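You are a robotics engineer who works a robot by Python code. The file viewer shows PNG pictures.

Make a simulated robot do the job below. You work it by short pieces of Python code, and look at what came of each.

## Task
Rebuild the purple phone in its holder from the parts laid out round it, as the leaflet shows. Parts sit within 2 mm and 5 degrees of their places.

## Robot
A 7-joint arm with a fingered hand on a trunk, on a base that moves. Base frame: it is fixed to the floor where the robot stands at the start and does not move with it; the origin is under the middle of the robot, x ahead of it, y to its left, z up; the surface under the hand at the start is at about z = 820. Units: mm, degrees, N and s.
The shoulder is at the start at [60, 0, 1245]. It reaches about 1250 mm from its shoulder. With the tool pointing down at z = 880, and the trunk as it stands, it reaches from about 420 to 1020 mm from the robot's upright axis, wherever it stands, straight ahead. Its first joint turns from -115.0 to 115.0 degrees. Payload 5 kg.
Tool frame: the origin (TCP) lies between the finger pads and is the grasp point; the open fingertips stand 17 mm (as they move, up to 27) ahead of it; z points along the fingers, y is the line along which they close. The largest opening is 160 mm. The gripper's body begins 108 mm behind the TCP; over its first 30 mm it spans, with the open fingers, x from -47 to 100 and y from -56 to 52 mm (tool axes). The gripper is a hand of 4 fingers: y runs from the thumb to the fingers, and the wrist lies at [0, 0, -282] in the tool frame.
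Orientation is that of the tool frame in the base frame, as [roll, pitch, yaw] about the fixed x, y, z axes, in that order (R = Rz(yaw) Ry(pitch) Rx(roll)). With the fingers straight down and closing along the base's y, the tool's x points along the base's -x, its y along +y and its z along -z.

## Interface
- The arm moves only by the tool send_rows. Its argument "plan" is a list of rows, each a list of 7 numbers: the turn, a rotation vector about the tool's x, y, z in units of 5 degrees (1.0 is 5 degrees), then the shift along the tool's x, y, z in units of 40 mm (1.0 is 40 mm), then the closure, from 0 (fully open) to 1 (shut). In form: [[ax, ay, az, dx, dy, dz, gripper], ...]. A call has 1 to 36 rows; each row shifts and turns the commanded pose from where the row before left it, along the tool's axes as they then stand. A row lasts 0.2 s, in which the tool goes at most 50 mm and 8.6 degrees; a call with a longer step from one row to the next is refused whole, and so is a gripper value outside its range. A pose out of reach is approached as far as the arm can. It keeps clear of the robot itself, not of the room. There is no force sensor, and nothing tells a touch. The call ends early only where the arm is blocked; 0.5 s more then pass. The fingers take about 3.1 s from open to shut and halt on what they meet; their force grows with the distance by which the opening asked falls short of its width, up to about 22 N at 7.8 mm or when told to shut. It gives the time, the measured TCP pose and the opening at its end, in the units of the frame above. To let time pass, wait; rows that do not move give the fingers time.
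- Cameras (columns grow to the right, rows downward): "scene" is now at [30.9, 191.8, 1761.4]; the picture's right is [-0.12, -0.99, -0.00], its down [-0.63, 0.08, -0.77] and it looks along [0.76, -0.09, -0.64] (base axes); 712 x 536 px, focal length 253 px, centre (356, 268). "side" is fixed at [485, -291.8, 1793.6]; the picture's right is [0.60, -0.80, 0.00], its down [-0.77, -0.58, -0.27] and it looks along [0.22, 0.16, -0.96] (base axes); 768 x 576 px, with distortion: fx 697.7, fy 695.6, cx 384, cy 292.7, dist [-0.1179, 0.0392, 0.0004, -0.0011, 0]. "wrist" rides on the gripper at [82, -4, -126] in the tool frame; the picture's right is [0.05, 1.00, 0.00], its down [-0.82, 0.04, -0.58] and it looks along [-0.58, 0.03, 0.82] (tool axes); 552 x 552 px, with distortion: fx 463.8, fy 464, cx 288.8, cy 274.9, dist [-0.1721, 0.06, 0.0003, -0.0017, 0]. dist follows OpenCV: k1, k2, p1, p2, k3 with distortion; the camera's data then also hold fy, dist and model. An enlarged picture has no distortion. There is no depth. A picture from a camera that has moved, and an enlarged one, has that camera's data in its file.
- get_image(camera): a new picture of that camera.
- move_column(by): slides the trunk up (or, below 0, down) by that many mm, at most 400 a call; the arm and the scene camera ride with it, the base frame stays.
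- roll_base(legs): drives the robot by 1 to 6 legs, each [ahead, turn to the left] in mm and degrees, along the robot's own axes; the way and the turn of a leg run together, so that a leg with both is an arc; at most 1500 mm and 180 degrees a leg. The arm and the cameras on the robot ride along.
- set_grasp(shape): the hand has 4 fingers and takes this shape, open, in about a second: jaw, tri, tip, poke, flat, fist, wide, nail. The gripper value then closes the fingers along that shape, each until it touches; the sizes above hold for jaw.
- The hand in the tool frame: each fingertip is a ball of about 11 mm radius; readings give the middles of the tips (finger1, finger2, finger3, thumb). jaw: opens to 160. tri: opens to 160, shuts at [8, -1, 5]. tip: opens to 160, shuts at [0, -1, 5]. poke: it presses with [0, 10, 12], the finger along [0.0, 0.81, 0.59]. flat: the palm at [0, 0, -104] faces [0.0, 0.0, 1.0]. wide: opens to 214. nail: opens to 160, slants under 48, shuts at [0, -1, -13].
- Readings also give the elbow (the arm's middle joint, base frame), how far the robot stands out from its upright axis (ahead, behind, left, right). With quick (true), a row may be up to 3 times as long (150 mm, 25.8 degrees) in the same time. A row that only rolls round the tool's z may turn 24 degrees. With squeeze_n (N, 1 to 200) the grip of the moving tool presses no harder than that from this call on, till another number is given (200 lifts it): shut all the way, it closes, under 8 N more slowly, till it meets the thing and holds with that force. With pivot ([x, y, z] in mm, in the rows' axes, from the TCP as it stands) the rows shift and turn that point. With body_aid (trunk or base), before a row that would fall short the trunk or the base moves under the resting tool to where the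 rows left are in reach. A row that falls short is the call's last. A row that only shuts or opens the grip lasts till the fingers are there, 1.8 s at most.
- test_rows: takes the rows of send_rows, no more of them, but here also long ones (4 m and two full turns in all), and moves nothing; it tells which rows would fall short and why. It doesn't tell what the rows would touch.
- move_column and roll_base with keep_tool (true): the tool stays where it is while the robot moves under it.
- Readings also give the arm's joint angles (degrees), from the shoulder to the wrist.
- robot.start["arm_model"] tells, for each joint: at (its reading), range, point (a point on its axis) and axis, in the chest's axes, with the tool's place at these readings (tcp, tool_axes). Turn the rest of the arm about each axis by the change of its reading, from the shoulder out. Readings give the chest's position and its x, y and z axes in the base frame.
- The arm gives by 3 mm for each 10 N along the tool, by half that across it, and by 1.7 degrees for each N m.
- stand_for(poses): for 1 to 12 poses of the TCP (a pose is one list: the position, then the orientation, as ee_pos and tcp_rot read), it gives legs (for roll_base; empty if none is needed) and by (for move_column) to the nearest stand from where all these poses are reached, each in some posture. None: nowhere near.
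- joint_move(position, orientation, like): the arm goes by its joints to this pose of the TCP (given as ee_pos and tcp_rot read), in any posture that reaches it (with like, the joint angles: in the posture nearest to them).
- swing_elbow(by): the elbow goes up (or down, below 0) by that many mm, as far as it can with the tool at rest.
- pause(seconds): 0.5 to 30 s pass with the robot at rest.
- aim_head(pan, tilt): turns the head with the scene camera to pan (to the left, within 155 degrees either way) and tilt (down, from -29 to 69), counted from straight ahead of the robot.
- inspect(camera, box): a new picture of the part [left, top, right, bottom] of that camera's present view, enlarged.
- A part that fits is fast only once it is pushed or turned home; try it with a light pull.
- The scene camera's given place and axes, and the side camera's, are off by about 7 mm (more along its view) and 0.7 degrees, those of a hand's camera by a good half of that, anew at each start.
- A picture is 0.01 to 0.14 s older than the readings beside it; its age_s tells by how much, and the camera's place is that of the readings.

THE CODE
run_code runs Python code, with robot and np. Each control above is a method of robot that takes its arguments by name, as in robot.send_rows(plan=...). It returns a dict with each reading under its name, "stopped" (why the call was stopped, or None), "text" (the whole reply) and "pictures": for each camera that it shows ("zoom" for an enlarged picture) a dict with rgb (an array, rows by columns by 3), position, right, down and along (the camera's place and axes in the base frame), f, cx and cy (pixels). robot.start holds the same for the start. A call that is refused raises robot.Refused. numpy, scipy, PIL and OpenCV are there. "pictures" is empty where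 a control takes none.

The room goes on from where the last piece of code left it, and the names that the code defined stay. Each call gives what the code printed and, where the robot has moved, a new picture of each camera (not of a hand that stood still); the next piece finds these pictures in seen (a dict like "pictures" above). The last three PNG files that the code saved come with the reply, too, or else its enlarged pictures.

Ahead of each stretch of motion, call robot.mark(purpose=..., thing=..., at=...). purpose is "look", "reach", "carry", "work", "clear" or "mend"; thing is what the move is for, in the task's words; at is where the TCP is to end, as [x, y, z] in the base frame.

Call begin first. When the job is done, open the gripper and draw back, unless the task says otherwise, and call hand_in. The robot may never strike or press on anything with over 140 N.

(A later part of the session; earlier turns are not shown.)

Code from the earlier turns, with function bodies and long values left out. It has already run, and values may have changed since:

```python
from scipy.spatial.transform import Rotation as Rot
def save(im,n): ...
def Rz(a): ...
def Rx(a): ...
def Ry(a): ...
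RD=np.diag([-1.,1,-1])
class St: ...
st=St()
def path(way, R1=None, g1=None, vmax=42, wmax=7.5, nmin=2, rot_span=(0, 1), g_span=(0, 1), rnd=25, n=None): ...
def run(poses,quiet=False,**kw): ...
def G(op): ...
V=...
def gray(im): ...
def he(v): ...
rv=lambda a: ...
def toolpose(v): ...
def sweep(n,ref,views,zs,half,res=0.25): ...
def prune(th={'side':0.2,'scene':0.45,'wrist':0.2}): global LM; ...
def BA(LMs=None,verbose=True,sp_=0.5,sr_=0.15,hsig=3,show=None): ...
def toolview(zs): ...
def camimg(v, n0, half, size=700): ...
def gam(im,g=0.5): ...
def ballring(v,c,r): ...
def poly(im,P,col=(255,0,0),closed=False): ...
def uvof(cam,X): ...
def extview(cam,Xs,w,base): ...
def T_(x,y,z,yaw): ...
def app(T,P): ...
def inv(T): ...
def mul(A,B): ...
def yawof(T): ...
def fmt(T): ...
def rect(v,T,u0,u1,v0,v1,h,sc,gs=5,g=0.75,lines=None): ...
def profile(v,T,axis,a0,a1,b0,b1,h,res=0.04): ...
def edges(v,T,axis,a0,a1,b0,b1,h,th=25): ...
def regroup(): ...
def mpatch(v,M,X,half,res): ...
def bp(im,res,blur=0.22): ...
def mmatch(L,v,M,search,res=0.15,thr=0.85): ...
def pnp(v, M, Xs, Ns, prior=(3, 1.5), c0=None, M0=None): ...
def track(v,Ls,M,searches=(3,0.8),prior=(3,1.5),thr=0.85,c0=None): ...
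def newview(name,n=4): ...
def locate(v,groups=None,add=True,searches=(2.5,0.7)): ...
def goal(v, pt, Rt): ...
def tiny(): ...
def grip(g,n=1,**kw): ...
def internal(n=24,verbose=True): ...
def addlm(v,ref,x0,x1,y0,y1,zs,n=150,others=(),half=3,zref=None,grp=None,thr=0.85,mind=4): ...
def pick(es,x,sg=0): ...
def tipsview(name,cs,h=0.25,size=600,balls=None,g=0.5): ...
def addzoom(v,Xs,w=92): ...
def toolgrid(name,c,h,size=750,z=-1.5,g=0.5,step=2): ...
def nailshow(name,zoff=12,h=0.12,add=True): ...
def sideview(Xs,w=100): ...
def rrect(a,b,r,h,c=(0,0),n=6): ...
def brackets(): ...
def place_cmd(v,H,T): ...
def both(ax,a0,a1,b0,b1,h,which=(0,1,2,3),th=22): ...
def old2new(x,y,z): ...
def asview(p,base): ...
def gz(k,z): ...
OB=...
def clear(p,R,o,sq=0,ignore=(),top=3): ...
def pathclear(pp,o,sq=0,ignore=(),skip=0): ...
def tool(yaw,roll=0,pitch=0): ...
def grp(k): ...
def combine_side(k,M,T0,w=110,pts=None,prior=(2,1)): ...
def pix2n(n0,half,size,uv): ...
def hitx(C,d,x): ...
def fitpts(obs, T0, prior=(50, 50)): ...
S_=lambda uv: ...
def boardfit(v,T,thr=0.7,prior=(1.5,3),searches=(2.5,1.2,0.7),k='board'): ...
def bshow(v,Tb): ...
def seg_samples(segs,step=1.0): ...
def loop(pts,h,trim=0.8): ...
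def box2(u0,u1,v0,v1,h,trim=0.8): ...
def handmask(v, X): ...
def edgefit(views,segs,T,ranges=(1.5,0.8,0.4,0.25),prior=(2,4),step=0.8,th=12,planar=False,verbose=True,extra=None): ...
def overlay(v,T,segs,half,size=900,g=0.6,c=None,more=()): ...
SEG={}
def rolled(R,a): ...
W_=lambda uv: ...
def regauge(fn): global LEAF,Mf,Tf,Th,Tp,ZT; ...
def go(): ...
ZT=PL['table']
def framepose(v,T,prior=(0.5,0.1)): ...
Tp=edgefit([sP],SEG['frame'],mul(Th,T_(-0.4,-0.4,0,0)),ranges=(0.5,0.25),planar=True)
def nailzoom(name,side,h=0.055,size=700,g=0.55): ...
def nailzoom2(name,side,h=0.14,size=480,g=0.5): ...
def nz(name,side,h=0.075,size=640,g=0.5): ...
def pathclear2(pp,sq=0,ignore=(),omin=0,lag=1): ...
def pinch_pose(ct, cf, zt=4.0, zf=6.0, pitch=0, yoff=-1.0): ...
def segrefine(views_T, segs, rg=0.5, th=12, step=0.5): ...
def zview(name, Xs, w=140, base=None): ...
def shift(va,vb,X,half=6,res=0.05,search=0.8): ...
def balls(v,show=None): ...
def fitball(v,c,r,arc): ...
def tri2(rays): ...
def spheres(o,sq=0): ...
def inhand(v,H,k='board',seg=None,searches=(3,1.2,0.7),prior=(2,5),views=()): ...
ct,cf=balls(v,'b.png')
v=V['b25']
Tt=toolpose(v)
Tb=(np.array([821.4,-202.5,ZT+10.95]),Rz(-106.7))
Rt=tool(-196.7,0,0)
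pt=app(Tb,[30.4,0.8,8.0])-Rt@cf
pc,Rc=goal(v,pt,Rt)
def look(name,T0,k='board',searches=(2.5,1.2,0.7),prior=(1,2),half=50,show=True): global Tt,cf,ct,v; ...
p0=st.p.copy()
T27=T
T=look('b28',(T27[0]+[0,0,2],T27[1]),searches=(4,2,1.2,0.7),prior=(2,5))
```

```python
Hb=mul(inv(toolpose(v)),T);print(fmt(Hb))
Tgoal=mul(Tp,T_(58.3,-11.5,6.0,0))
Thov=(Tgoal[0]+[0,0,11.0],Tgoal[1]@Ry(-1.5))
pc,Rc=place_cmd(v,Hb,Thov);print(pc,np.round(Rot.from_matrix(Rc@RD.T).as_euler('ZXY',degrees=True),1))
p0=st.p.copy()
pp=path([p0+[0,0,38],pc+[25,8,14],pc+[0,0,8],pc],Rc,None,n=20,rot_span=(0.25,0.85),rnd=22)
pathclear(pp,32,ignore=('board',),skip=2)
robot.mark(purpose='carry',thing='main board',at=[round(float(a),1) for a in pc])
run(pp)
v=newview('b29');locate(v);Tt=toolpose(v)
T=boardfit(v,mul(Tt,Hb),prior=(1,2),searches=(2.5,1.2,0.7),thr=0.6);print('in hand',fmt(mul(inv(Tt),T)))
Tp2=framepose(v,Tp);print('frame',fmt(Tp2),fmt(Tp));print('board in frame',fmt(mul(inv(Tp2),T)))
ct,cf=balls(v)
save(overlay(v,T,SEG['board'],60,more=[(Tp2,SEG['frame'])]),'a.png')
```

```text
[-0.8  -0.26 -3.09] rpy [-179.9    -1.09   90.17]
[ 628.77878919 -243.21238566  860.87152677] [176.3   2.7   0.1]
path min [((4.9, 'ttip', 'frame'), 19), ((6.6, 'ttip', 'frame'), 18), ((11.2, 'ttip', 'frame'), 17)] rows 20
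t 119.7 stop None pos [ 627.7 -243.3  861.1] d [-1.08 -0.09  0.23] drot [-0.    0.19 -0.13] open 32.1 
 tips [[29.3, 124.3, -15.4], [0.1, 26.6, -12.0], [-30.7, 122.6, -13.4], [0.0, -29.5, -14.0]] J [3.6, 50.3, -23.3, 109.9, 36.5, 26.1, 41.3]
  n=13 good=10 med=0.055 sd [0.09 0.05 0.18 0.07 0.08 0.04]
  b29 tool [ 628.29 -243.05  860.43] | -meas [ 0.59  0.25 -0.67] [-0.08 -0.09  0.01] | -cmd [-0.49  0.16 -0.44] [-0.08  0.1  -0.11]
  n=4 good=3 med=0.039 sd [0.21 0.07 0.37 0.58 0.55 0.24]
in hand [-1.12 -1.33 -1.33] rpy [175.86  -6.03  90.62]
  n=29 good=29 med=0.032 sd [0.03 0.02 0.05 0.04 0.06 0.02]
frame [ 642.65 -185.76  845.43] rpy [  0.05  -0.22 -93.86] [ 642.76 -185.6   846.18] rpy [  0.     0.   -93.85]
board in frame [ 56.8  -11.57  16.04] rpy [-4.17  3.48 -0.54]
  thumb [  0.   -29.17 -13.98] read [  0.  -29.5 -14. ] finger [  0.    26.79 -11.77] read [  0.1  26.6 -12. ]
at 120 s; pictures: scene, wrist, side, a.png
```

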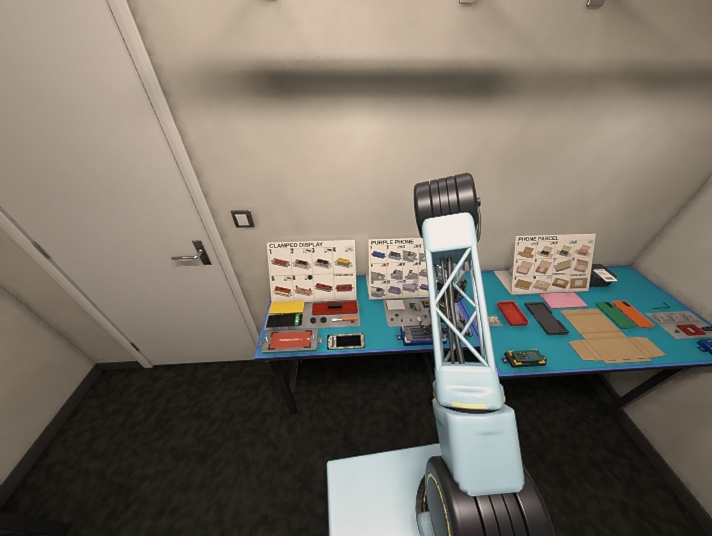

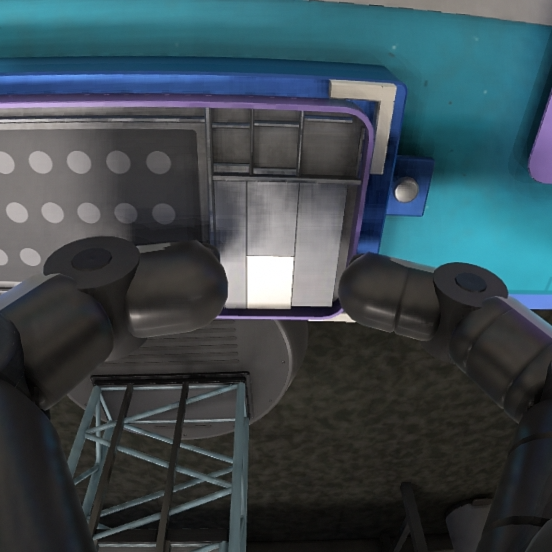

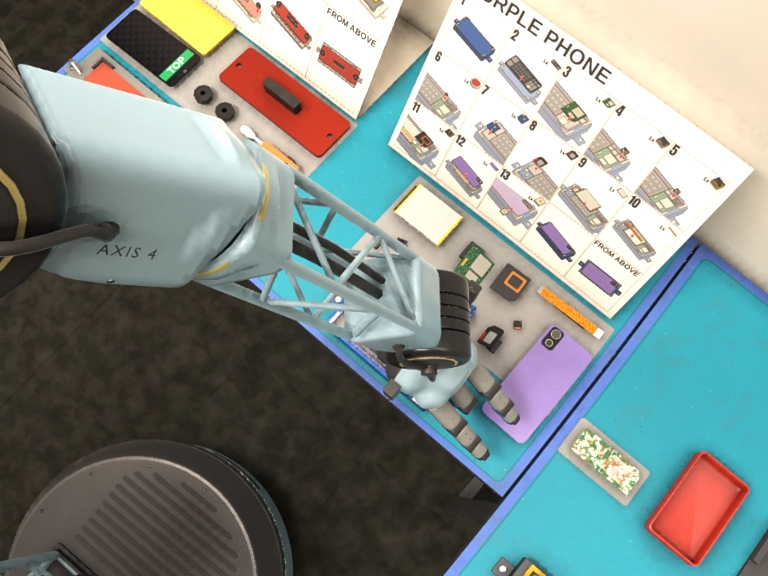

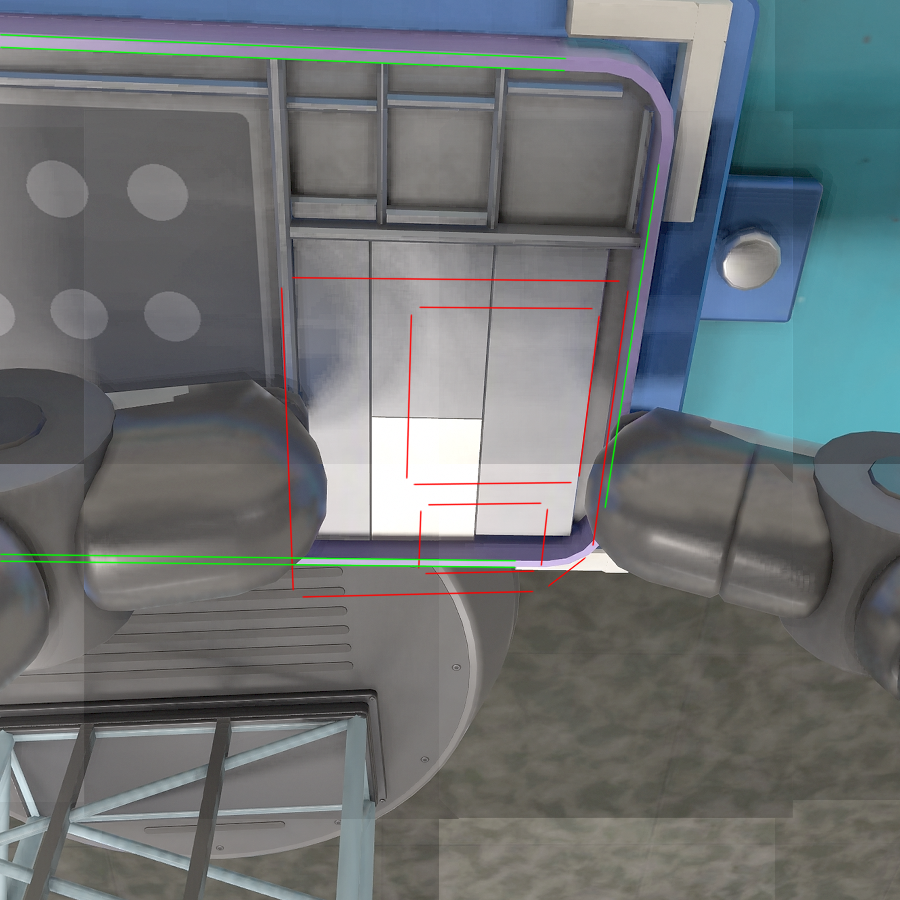

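```python
s=sideview([[815,-205,828],[780,-205,828],[829,-130,834]],70)
save(gam(s.ortho(745,865,-270,-130,ZT+9.9,9),0.8),'a.png')
save(nailshow('b29'),'b.png')
```

```text
grid z 0.0
at 120 s; pictures: a.png, b.png
```

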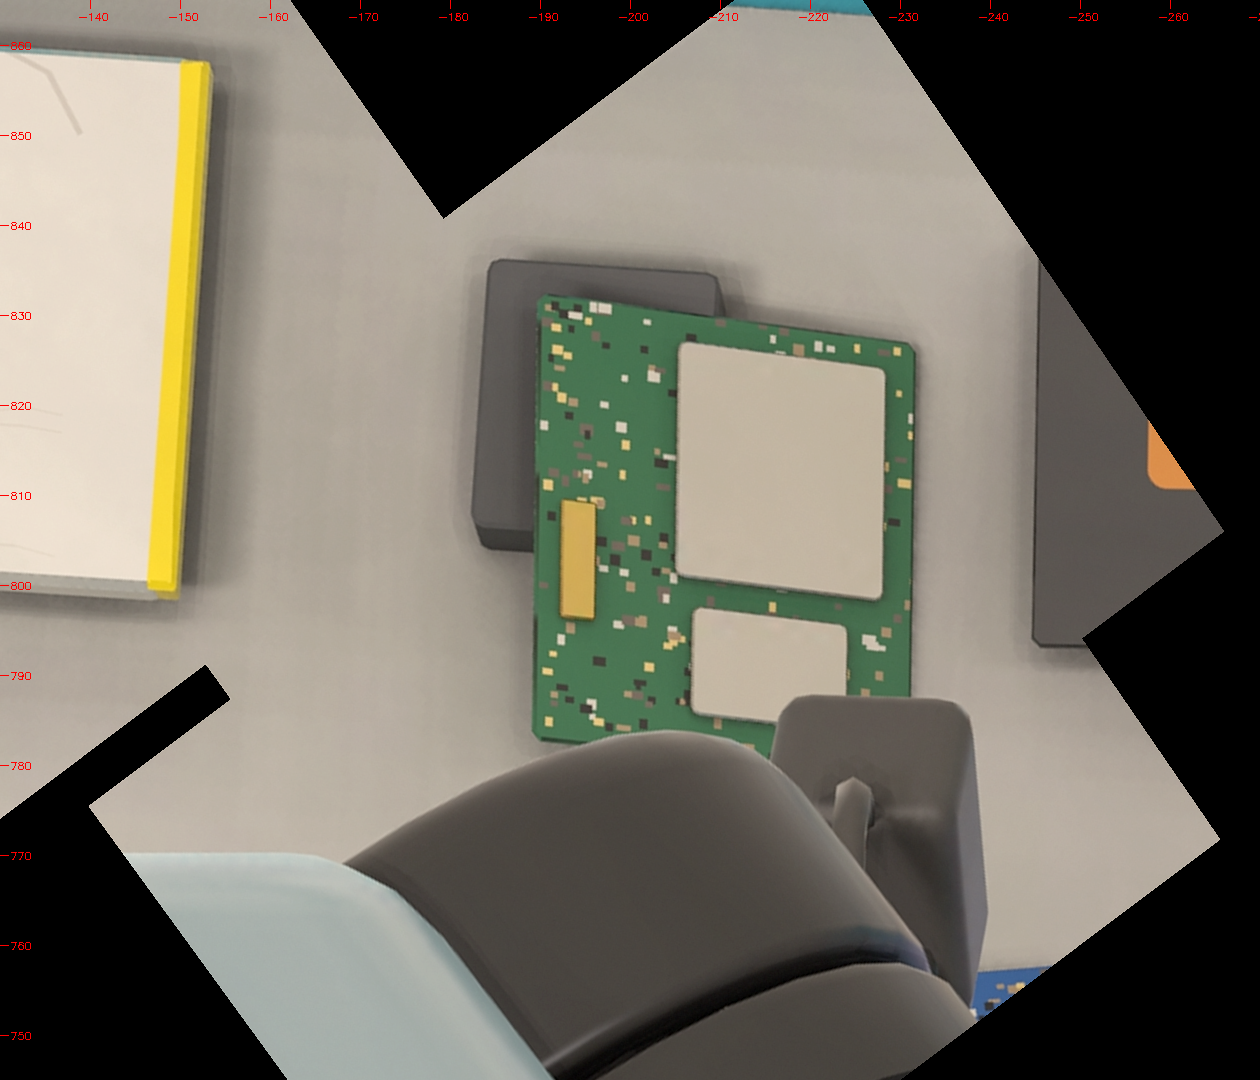

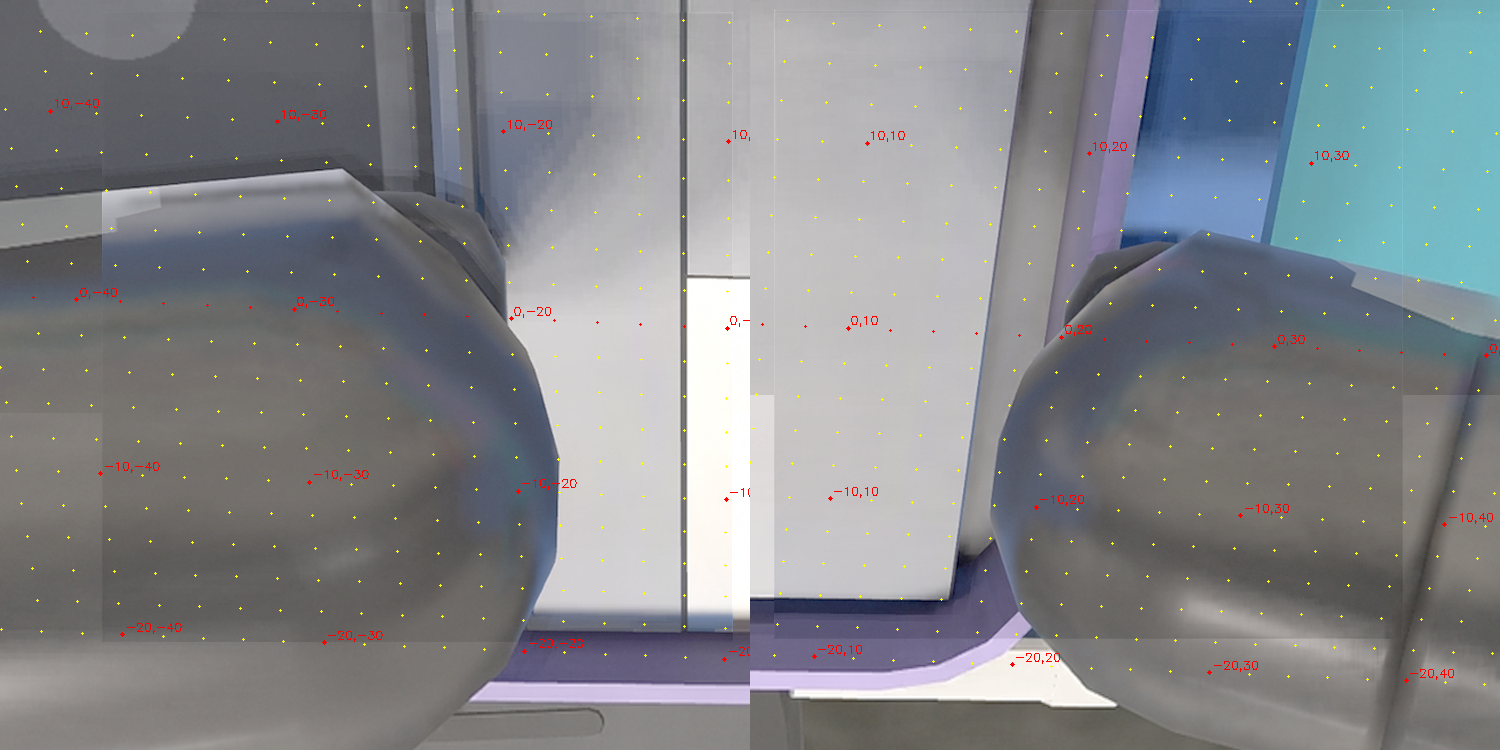

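```python
BO=np.array([[-21.6,-24.3,-1],[-21.6,24.3,-1],[21.6,24.3,-1],[21.6,-17.5,-1],[14.8,-24.3,-1]])
def onmat(P): return lambda T:[(app(T,P)[:,2].min()-ZT-1.4)/0.03]
T0=(np.array([804.5,-210.5,ZT+10.5]),Rz(-92)@Ry(17)@Rx(0))
T=boardfit(s,T0,prior=(1.0,5),searches=(3,1.5,0.8),thr=0.6);print(fmt(T))
T=edgefit([s],SEG['board'],T,ranges=(0.8,0.4,0.25),extra=onmat(BO));print(fmt(T));Tb=T
print(np.round(app(T,BO)-[0,0,ZT],1))
print([ (x_,np.round(T[0][2]-1/T[1][2,2]-(T[1][0,2]*(x_-T[0][0])+T[1][1,2]*(y_-T[0][1]))/T[1][2,2]-ZT,1)) for x_,y_ in ((807,-207.7),(820,-208.6),(828,-209.2))])
save(overlay(s,T,SEG['board'],40),'a.png')
```

```text
n=49 good=39 med=0.068 sd [0.18 0.05 0.55 0.14 0.13 0.05]
[ 804.58 -210.82  831.68] rpy [  0.96  19.72 -90.6 ]
  edgefit n [328] inl [211] sd [0.03 0.01 0.08 0.16 0.13 0.05]
[ 805.27 -210.46  829.72] rpy [  2.06  17.43 -90.52]
[[ 781.2 -189.1   14.1]
 [ 829.8 -190.    15.8]
 [ 829.4 -231.3    2.8]
 [ 787.6 -230.4    1.4]
 [ 780.9 -223.8    3.2]]
[(807, np.float64(9.3)), (820, np.float64(9.6)), (828, np.float64(9.7))]
at 120 s; pictures: a.png
```

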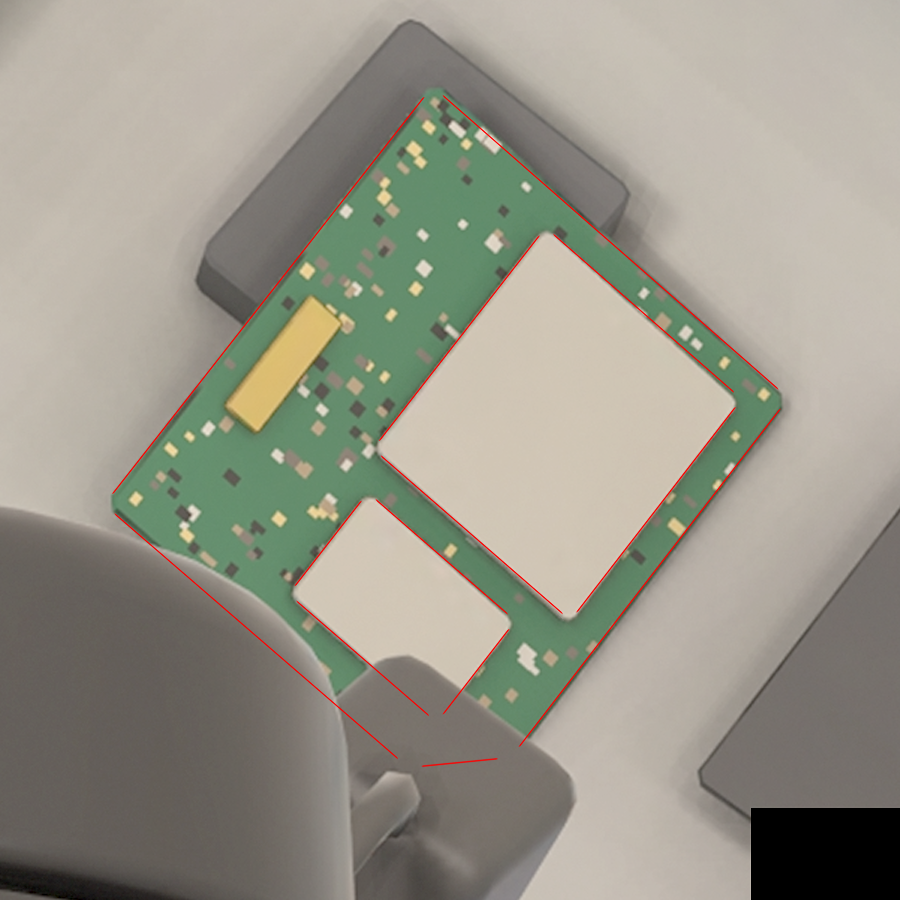

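```python
Tb=(np.array([805.1,-210.55,ZT+9.9]),Rz(-90.5)@Ry(18.3)@Rx(1.6));OB['board']=(Tb,21.6,24.3,17)
OB['stB']=(T_(821.5,-196.5,0,-93.9),13,14.6,9.9)
p0=st.p.copy()
robot.mark(purpose='mend',thing='main board',at=[771,-241,round(ZT+28,1)])
run(path([p0+[6,0,22]],n=3),quiet=True)
r=robot.set_grasp(shape='tip');SHAPE='tip';st.g=0;st.last=r
Rt=tool(-225,8,0);dpush=np.array([0.7071,0.7071,0]);print(Rt[:,1])
bt=np.array([0,-15.0,3.9]);ctw=np.array([784.2,-227.1,ZT+16.8])-dpush*6.5
tA=ctw-Rt@bt;print(tA,clear(tA,Rt,4,0,ignore=('board',),top=5))
pH=tA+[-1,-1,7]
pp=path([[720,-243,st.p[2]+2],pH+[-6,-2,16],pH],Rt,G(4),n=17,rot_span=(0.05,0.8),g_span=(0,0.85),rnd=25);pathclear2(pp,lag=2)
run(pp,squeeze_n=20)
v=newview('b30');locate(v);Tt=toolpose(v)
T=boardfit(v,Tb,prior=(1.5,3),searches=(2.5,1.2,0.7),thr=0.6);print(fmt(T));print(np.round(app(T,BO)-[0,0,ZT],1))
ct,cf=balls(v,'b.png');print(app(Tt,ct)-[0,0,ZT],app(Tt,cf)-[0,0,ZT])
save(overlay(v,T,SEG['board'],50),'a.png')
```

```text
[-0.70022527 -0.70022527  0.1391731 ]
[ 769.48427095 -241.81572905  843.04110359] [(-9.7, 'ftip', 'sub'), (-1.7, 'fk', 'sub'), (2.6, 'ttip', 'sub'), (5.6, 'ttip', 'shield'), (6.2, 'tk', 'sub')]
path min [((-6.1, 'ttip', 'board'), 16), ((-5.3, 'ttip', 'board'), 15), ((-2.2, 'ttip', 'board'), 14), ((3.0, 'ttip', 'board'), 13)] rows 17
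t 125.4 stop None pos [ 767.9 -243.   849.1] d [-0.58 -0.18 -0.94] drot [-0.07  0.21  0.1 ] open 4.4 
 tips [[30.1, 119.8, -10.6], [-0.3, 7.2, 4.7], [-30.5, 119.8, -11.8], [0.2, -13.9, 2.9]] J [-8.4, 67.3, -40.4, 82.9, 41.0, 49.5, 92.6]
  n=31 good=27 med=0.045 sd [0.01 0.01 0.04 0.01 0.02 0.01]
  b30 tool [ 768.83 -243.    849.62] | -meas [0.93 0.   0.52] [ 0.02 -0.02  0.01] | -cmd [ 0.34 -0.18 -0.42] [-0.05  0.19  0.12]
  n=31 good=20 med=0.064 sd [0.02 0.05 0.09 0.29 0.26 0.12]
[ 805.01 -210.68  830.69] rpy [  1.26  19.5  -90.37]
[[ 780.9 -189.7   16.2]
 [ 829.5 -190.3   17.2]
 [ 829.2 -231.     2.8]
 [ 787.4 -230.5    1.9]
 [ 780.6 -224.     4. ]]
  thumb [  0.   -14.51   3.34] read [  0.2 -13.9   2.9] finger [0.   8.61 4.69] read [-0.3  7.2  4.7]
[ 778.62071482 -233.15385724   23.96197884] [ 762.33684783 -249.50809452   25.90712735]
at 125 s; pictures: scene, wrist, side, b.png, a.png
```

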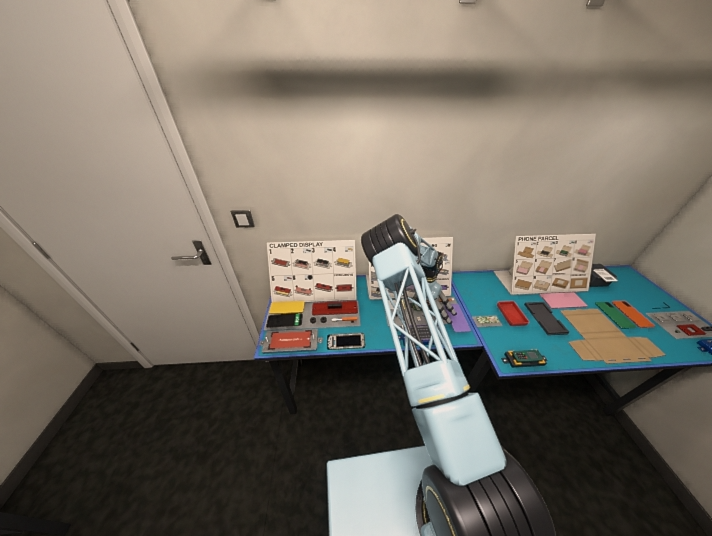

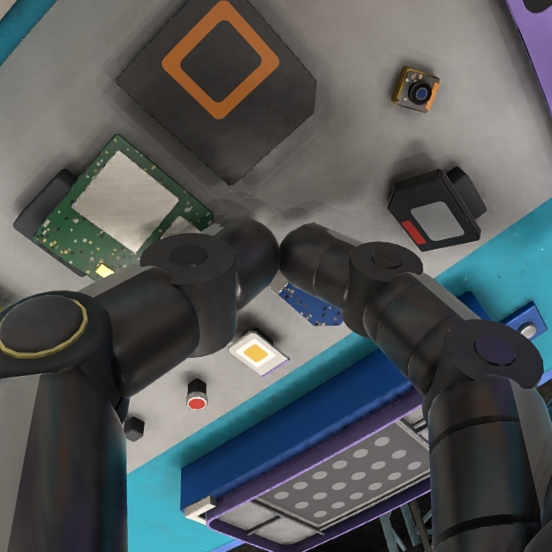

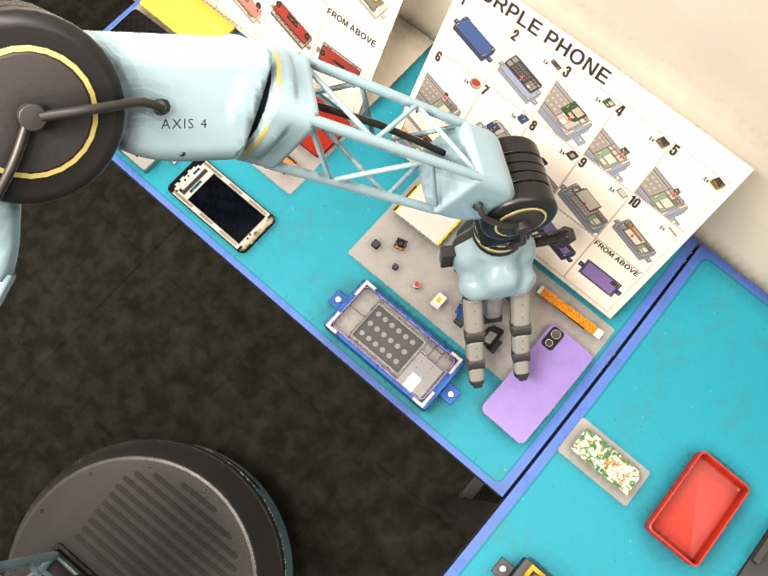

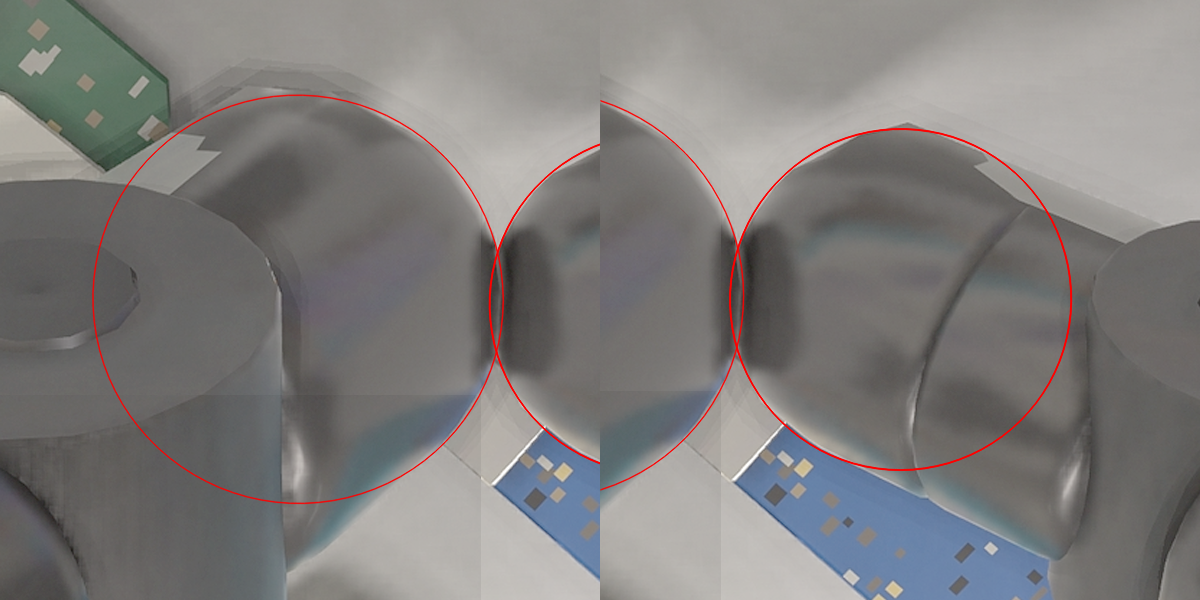

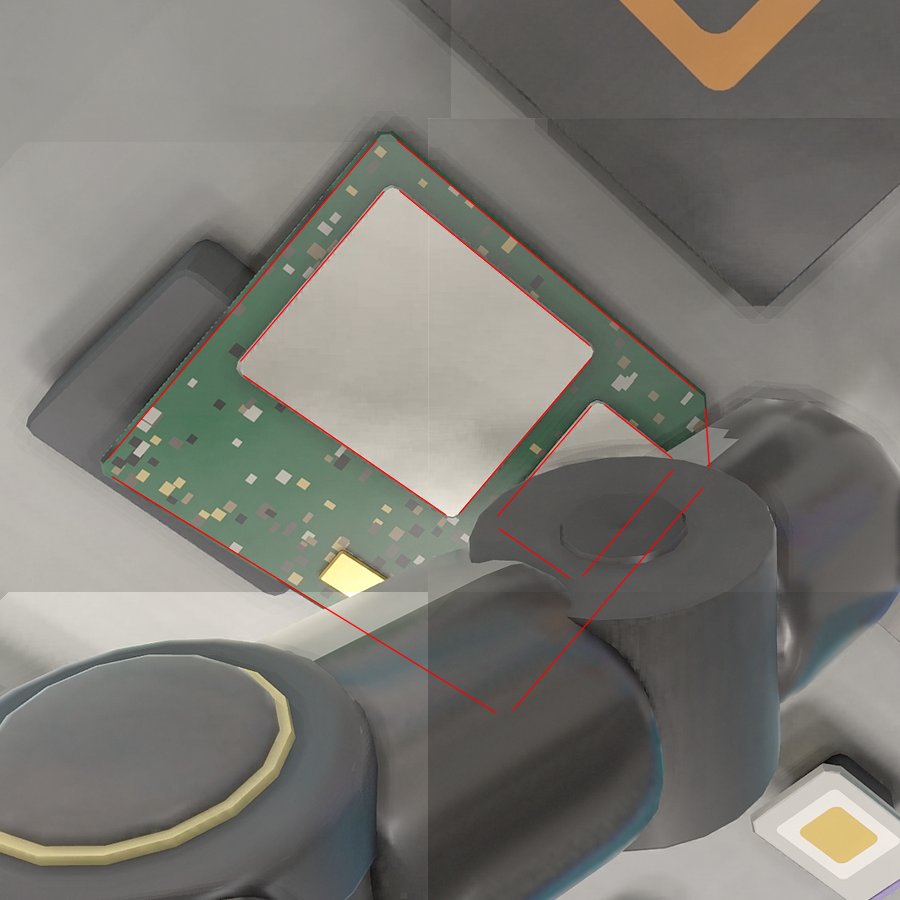

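```python
v=V['b30'];Rt=Tt[1];bt=np.array([0,-14.9,3.6])
mid=np.array([784.0,-227.2,0])
cA=mid-dpush*7.0+[0,0,ZT+16.9];cB=mid+dpush*7.8+[0,0,ZT+16.9]
pA=goal(v,cA-Rt@bt,Rt)[0];pB=goal(v,cB-Rt@bt,Rt)[0]
robot.mark(purpose='mend',thing='main board',at=[round(float(a),1) for a in cB-Rt@bt])
run(path([pA,pB],n=11,rnd=1.5))
v=newview('b31');locate(v);Tt=toolpose(v)
ct,cf=balls(v);print(app(Tt,ct)-[0,0,ZT],app(Tt,cf)-[0,0,ZT])
for tl,z_ in ((30,13.5),(22,12.3)):
    T=boardfit(v,(np.array([813.5,-203.3,ZT+z_]),Rz(-90.5)@Ry(tl)@Rx(3)),prior=(2,5),searches=(4,2.5,1.2,0.7),thr=0.6);print(fmt(T))
print(np.round(app(T,BO)-[0,0,ZT],1))
save(overlay(v,T,SEG['board'],50),'a.png')
```

```text
t 128.1 stop None pos [ 779.3 -232.4  842.9] d [ 0.17 -0.8  -0.39] drot [-0.07  0.21  0.1 ] open 4.4 
 tips [[29.5, 125.0, -15.9], [-0.3, 11.9, 6.2], [-30.0, 124.9, -15.1], [-0.5, -14.3, 3.4]] J [-8.9, 68.3, -40.2, 81.2, 41.0, 50.0, 94.1]
  n=27 good=20 med=0.040 sd [0.02 0.01 0.06 0.02 0.04 0.01]
  b31 tool [ 779.74 -232.    843.4 ] | -meas [0.44 0.4  0.5 ] [ 0.01 -0.06  0.03] | -cmd [ 0.61 -0.4   0.1 ] [-0.06  0.15  0.13]
  thumb [  0.   -15.02   3.84] read [ -0.5 -14.3   3.4] finger [ 0.   12.68  6.47] read [-0.3 11.9  6.2]
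[ 789.84736415 -221.84042871   17.17309717] [ 770.23965332 -241.53800976   18.49556716]
  n=14 good=10 med=0.096 sd [0.09 0.23 0.33 0.46 0.39 0.24]
[ 810.23 -204.77  832.5 ] rpy [ 16.62  16.47 -90.57]
  n=5 good=4 med=0.085 sd [0.1  0.2  0.35 0.61 0.69 0.29]
[ 815.35 -211.19  845.3 ] rpy [  1.56   3.74 -89.37]
[[ 790.9 -189.8   24.8]
 [ 839.4 -189.4   26.1]
 [ 839.9 -232.5   23.3]
 [ 798.1 -232.8   22.1]
 [ 791.3 -226.1   22.4]]
at 128 s; pictures: scene, wrist, side, a.png
```

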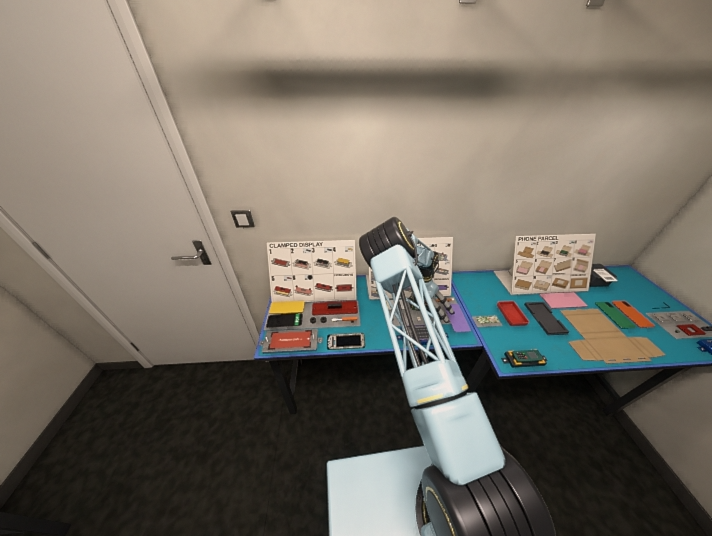

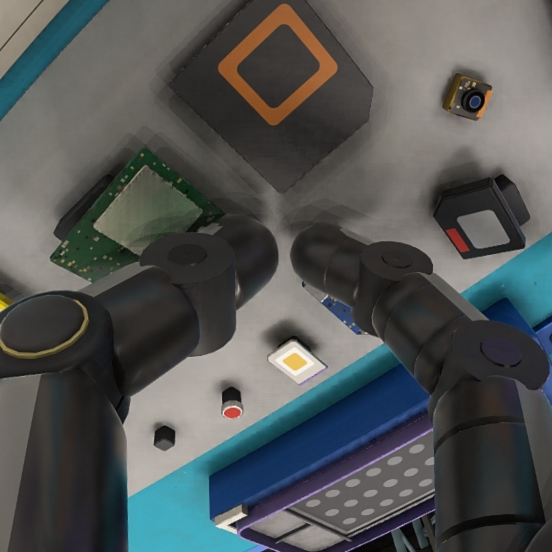

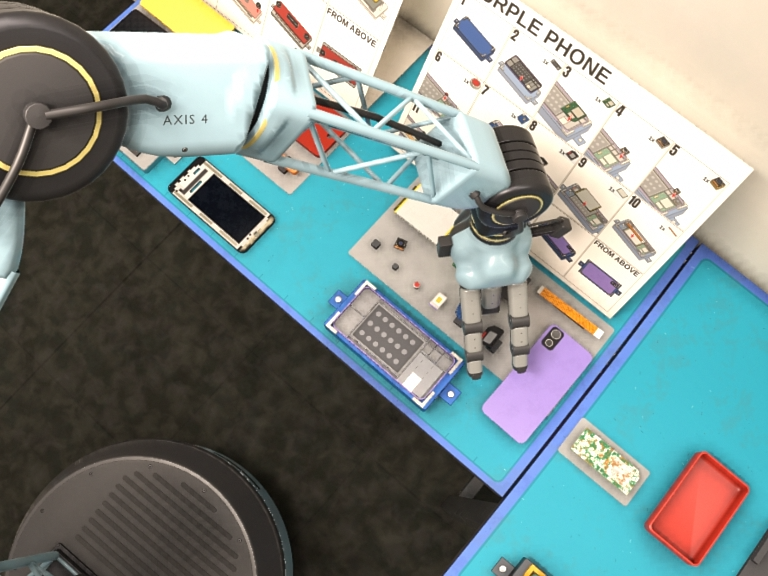

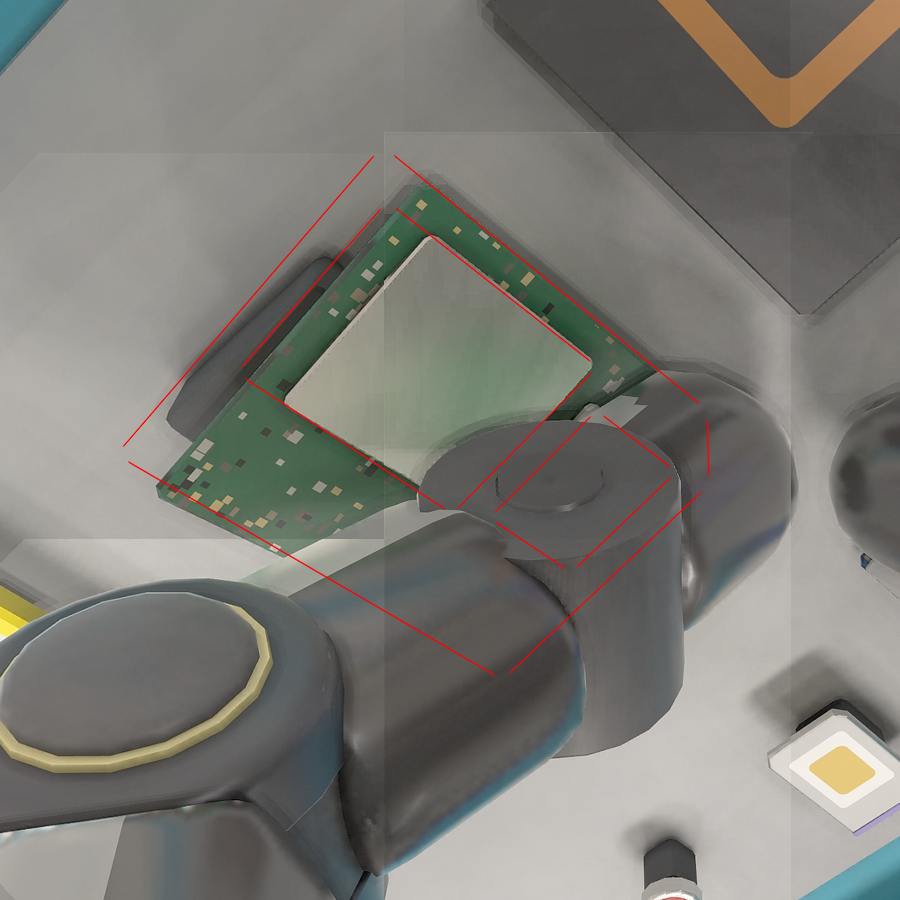

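```python
import inspect as _ins
Tg=(np.array([810.2,-204.8,832.5]),Rz(-90.6)@Ry(16.5)@Rx(16.6))
print(fmt(Tg))
T=look('b32',Tg)
sv=sideview([np.array([810,-205,832.])],100)
save(overlay(sv,T,SEG['board'],60),'c.png')
print(app(T,BO))
```

```text
[ 810.2 -204.8  832.5] rpy [ 16.6  16.5 -90.6]
  n=27 good=21 med=0.041 sd [0.02 0.01 0.06 0.02 0.04 0.01]
  b32 tool [ 779.74 -232.    843.39] | -meas [0.44 0.4  0.49] [ 0.01 -0.06  0.03] | -cmd [ 0.61 -0.4   0.1 ] [-0.07  0.15  0.13]
  n=21 good=12 med=0.116 sd [0.04 0.06 0.1  0.28 0.27 0.13]
board [ 810.6  -205.95  834.13] rpy [ 17.39  15.35 -90.65]
  thumb [  0.   -15.04   3.81] read [ -0.5 -14.3   3.4] finger [ 0.   12.67  6.5 ] read [-0.3 11.9  6.2]
thumb in part [ 14.64 -17.38  13.3 ] finger [ 33.53 -33.95  25.3 ]
[[ 787.97417197 -182.69200064  831.92065084]
 [ 834.30665628 -187.05981943  845.92718704]
 [ 833.83561055 -228.71701064  834.49492844]
 [ 793.98586067 -224.96032698  822.44815451]
 [ 787.57727232 -217.79204138  822.28791443]]
at 128 s; pictures: a.png, b.png, c.png
```

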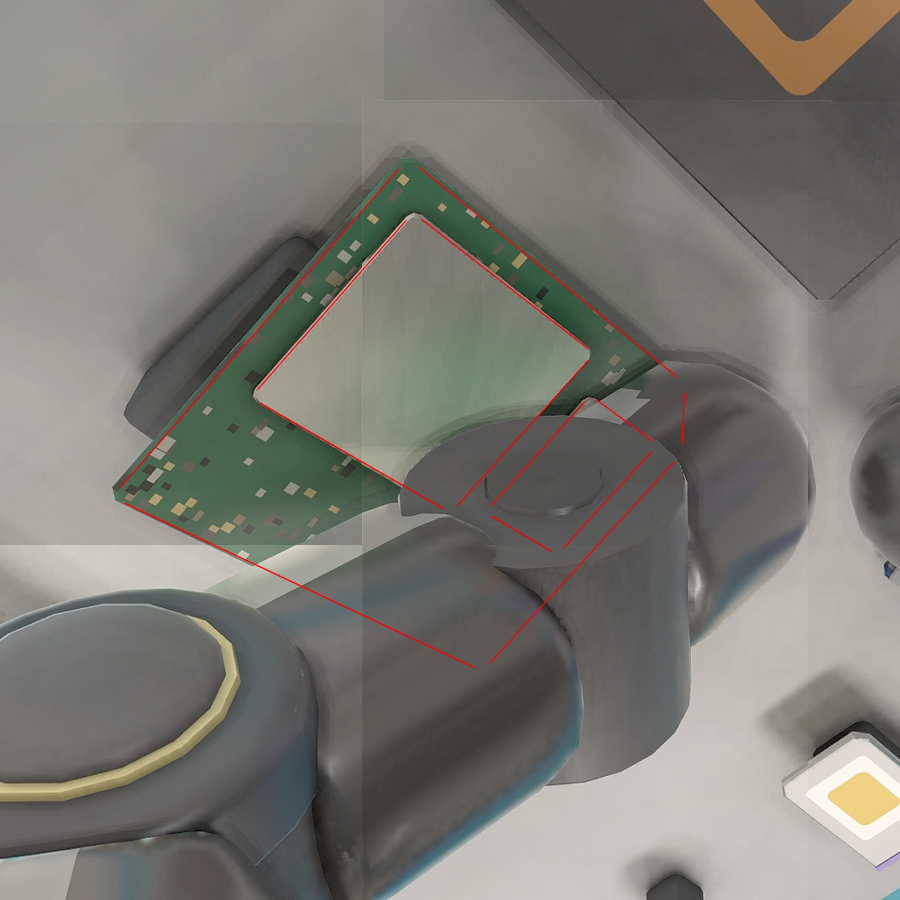

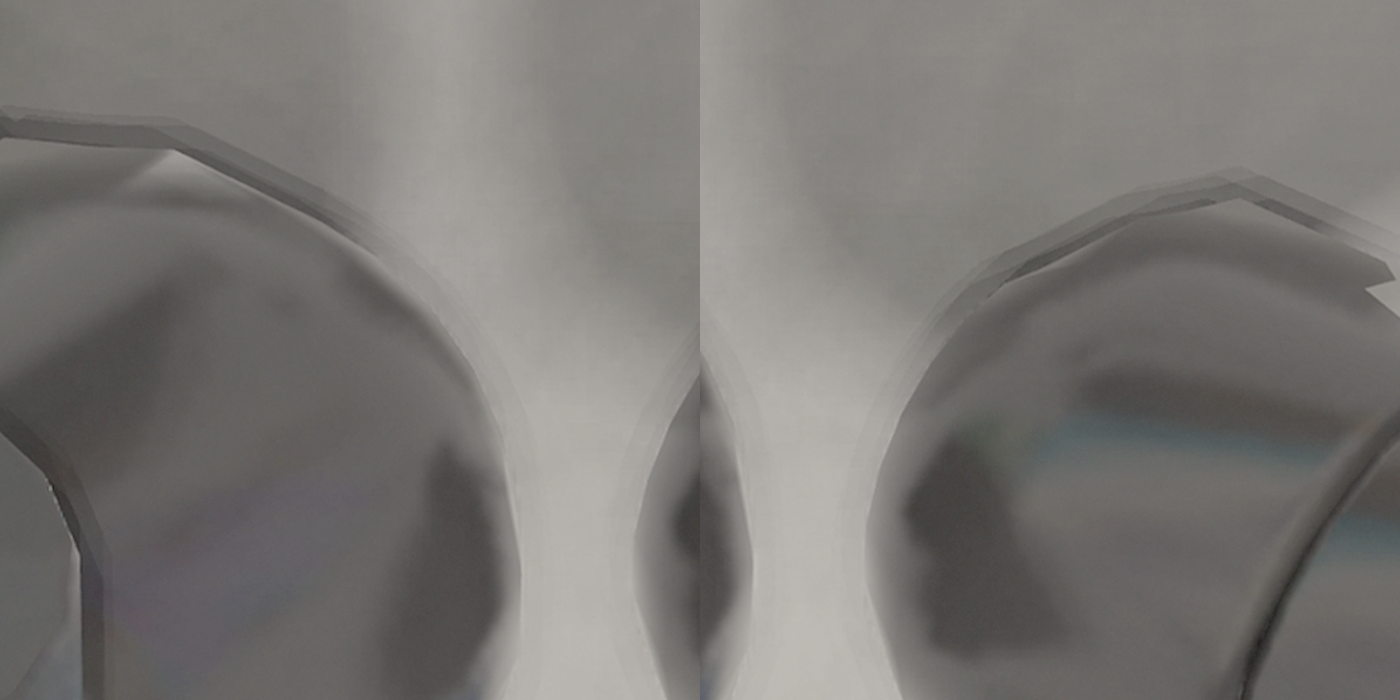

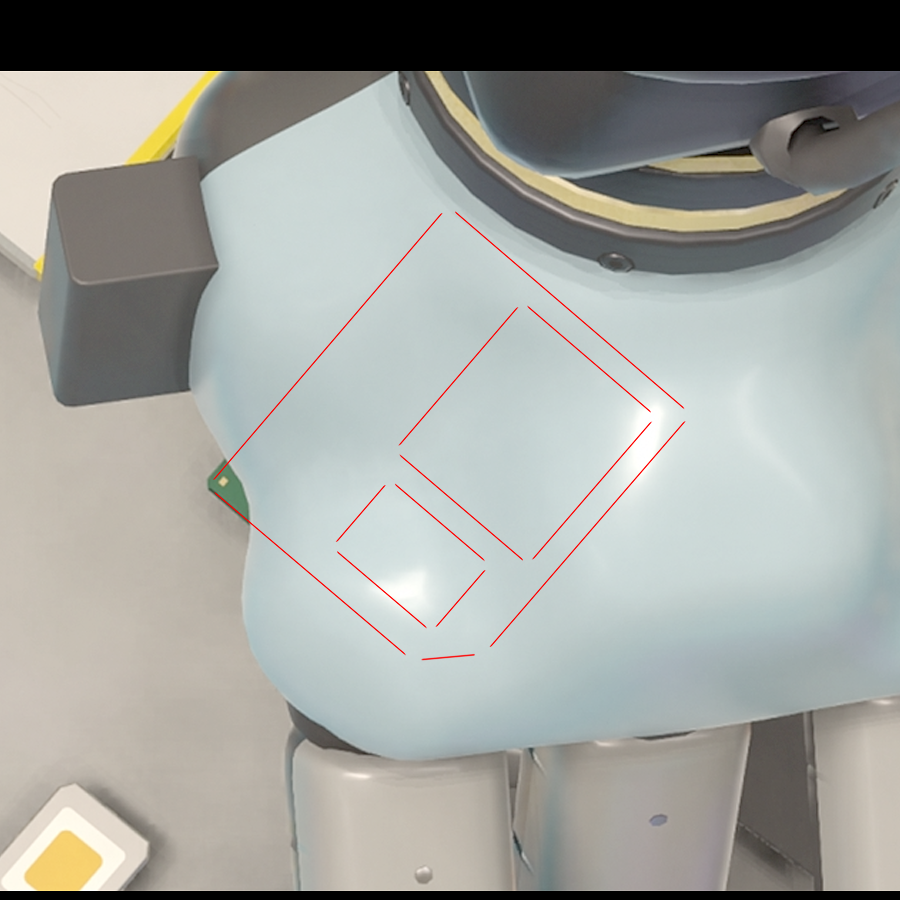

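```python
robot.mark(purpose='mend',thing='main board',at=[812,-203,ZT+42])
p0=st.p.copy();d=np.array([-0.707,-0.707,0])
ps=[(p0+d*a+[0,0,b],st.R.copy(),st.g) for a,b in [(0.2,0.7),(0.6,1.8),(1.2,3.2),(2,4.8),(3,6.5),(4.2,8.2),(5.5,10),(6.5,13),(7,18)]]
sp,sR=st.p.copy(),st.R.copy()
st.p=ps[-1][0].copy()
ps2=path([[790,-225,ZT+50],[812,-203,ZT+44]],R1=tool(-180.6),vmax=20)
st.p=sp
print(len(ps2));print(pathclear(ps2) if False else '')
r=run(ps+ps2)
Tg=(np.array([811.5,-205,831.2]),Rz(-90.6))
T=look('b33',Tg,searches=(4,2.5,1.2,0.7),prior=(3,3))
```

```text
10

t 132.3 stop None pos [ 810.6 -203.8  863.7] d [-1.4  -0.8  -0.59] drot [ 0.   0.1 -0.1] open 3.8 
 tips [[29.5, 125.0, -15.9], [-0.3, 11.9, 6.2], [-30.0, 124.9, -15.1], [-0.5, -14.3, 3.4]] J [-2.1, 62.3, -28.0, 81.1, 35.6, 45.6, 52.3]
  n=30 good=26 med=0.031 sd [0.03 0.05 0.06 0.04 0.03 0.02]
  b33 tool [ 811.59 -203.35  863.95] | -meas [0.99 0.45 0.25] [0.09 0.04 0.01] | -cmd [-0.41 -0.35 -0.34] [ 0.09  0.14 -0.09]
  n=22 good=18 med=0.049 sd [0.08 0.02 0.15 0.28 0.22 0.1 ]
board [ 811.28 -204.93  831.87] rpy [  0.15   0.35 -90.94]
  thumb [  0.   -14.68   3.91] read [ -0.5 -14.3   3.4] finger [ 0.   12.69  6.53] read [-0.3 11.9  6.2]
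thumb in part [-16.44   0.28  28.09] finger [10.94  0.39 25.6 ]
at 132 s; pictures: scene, wrist, side, a.png, b.png
```

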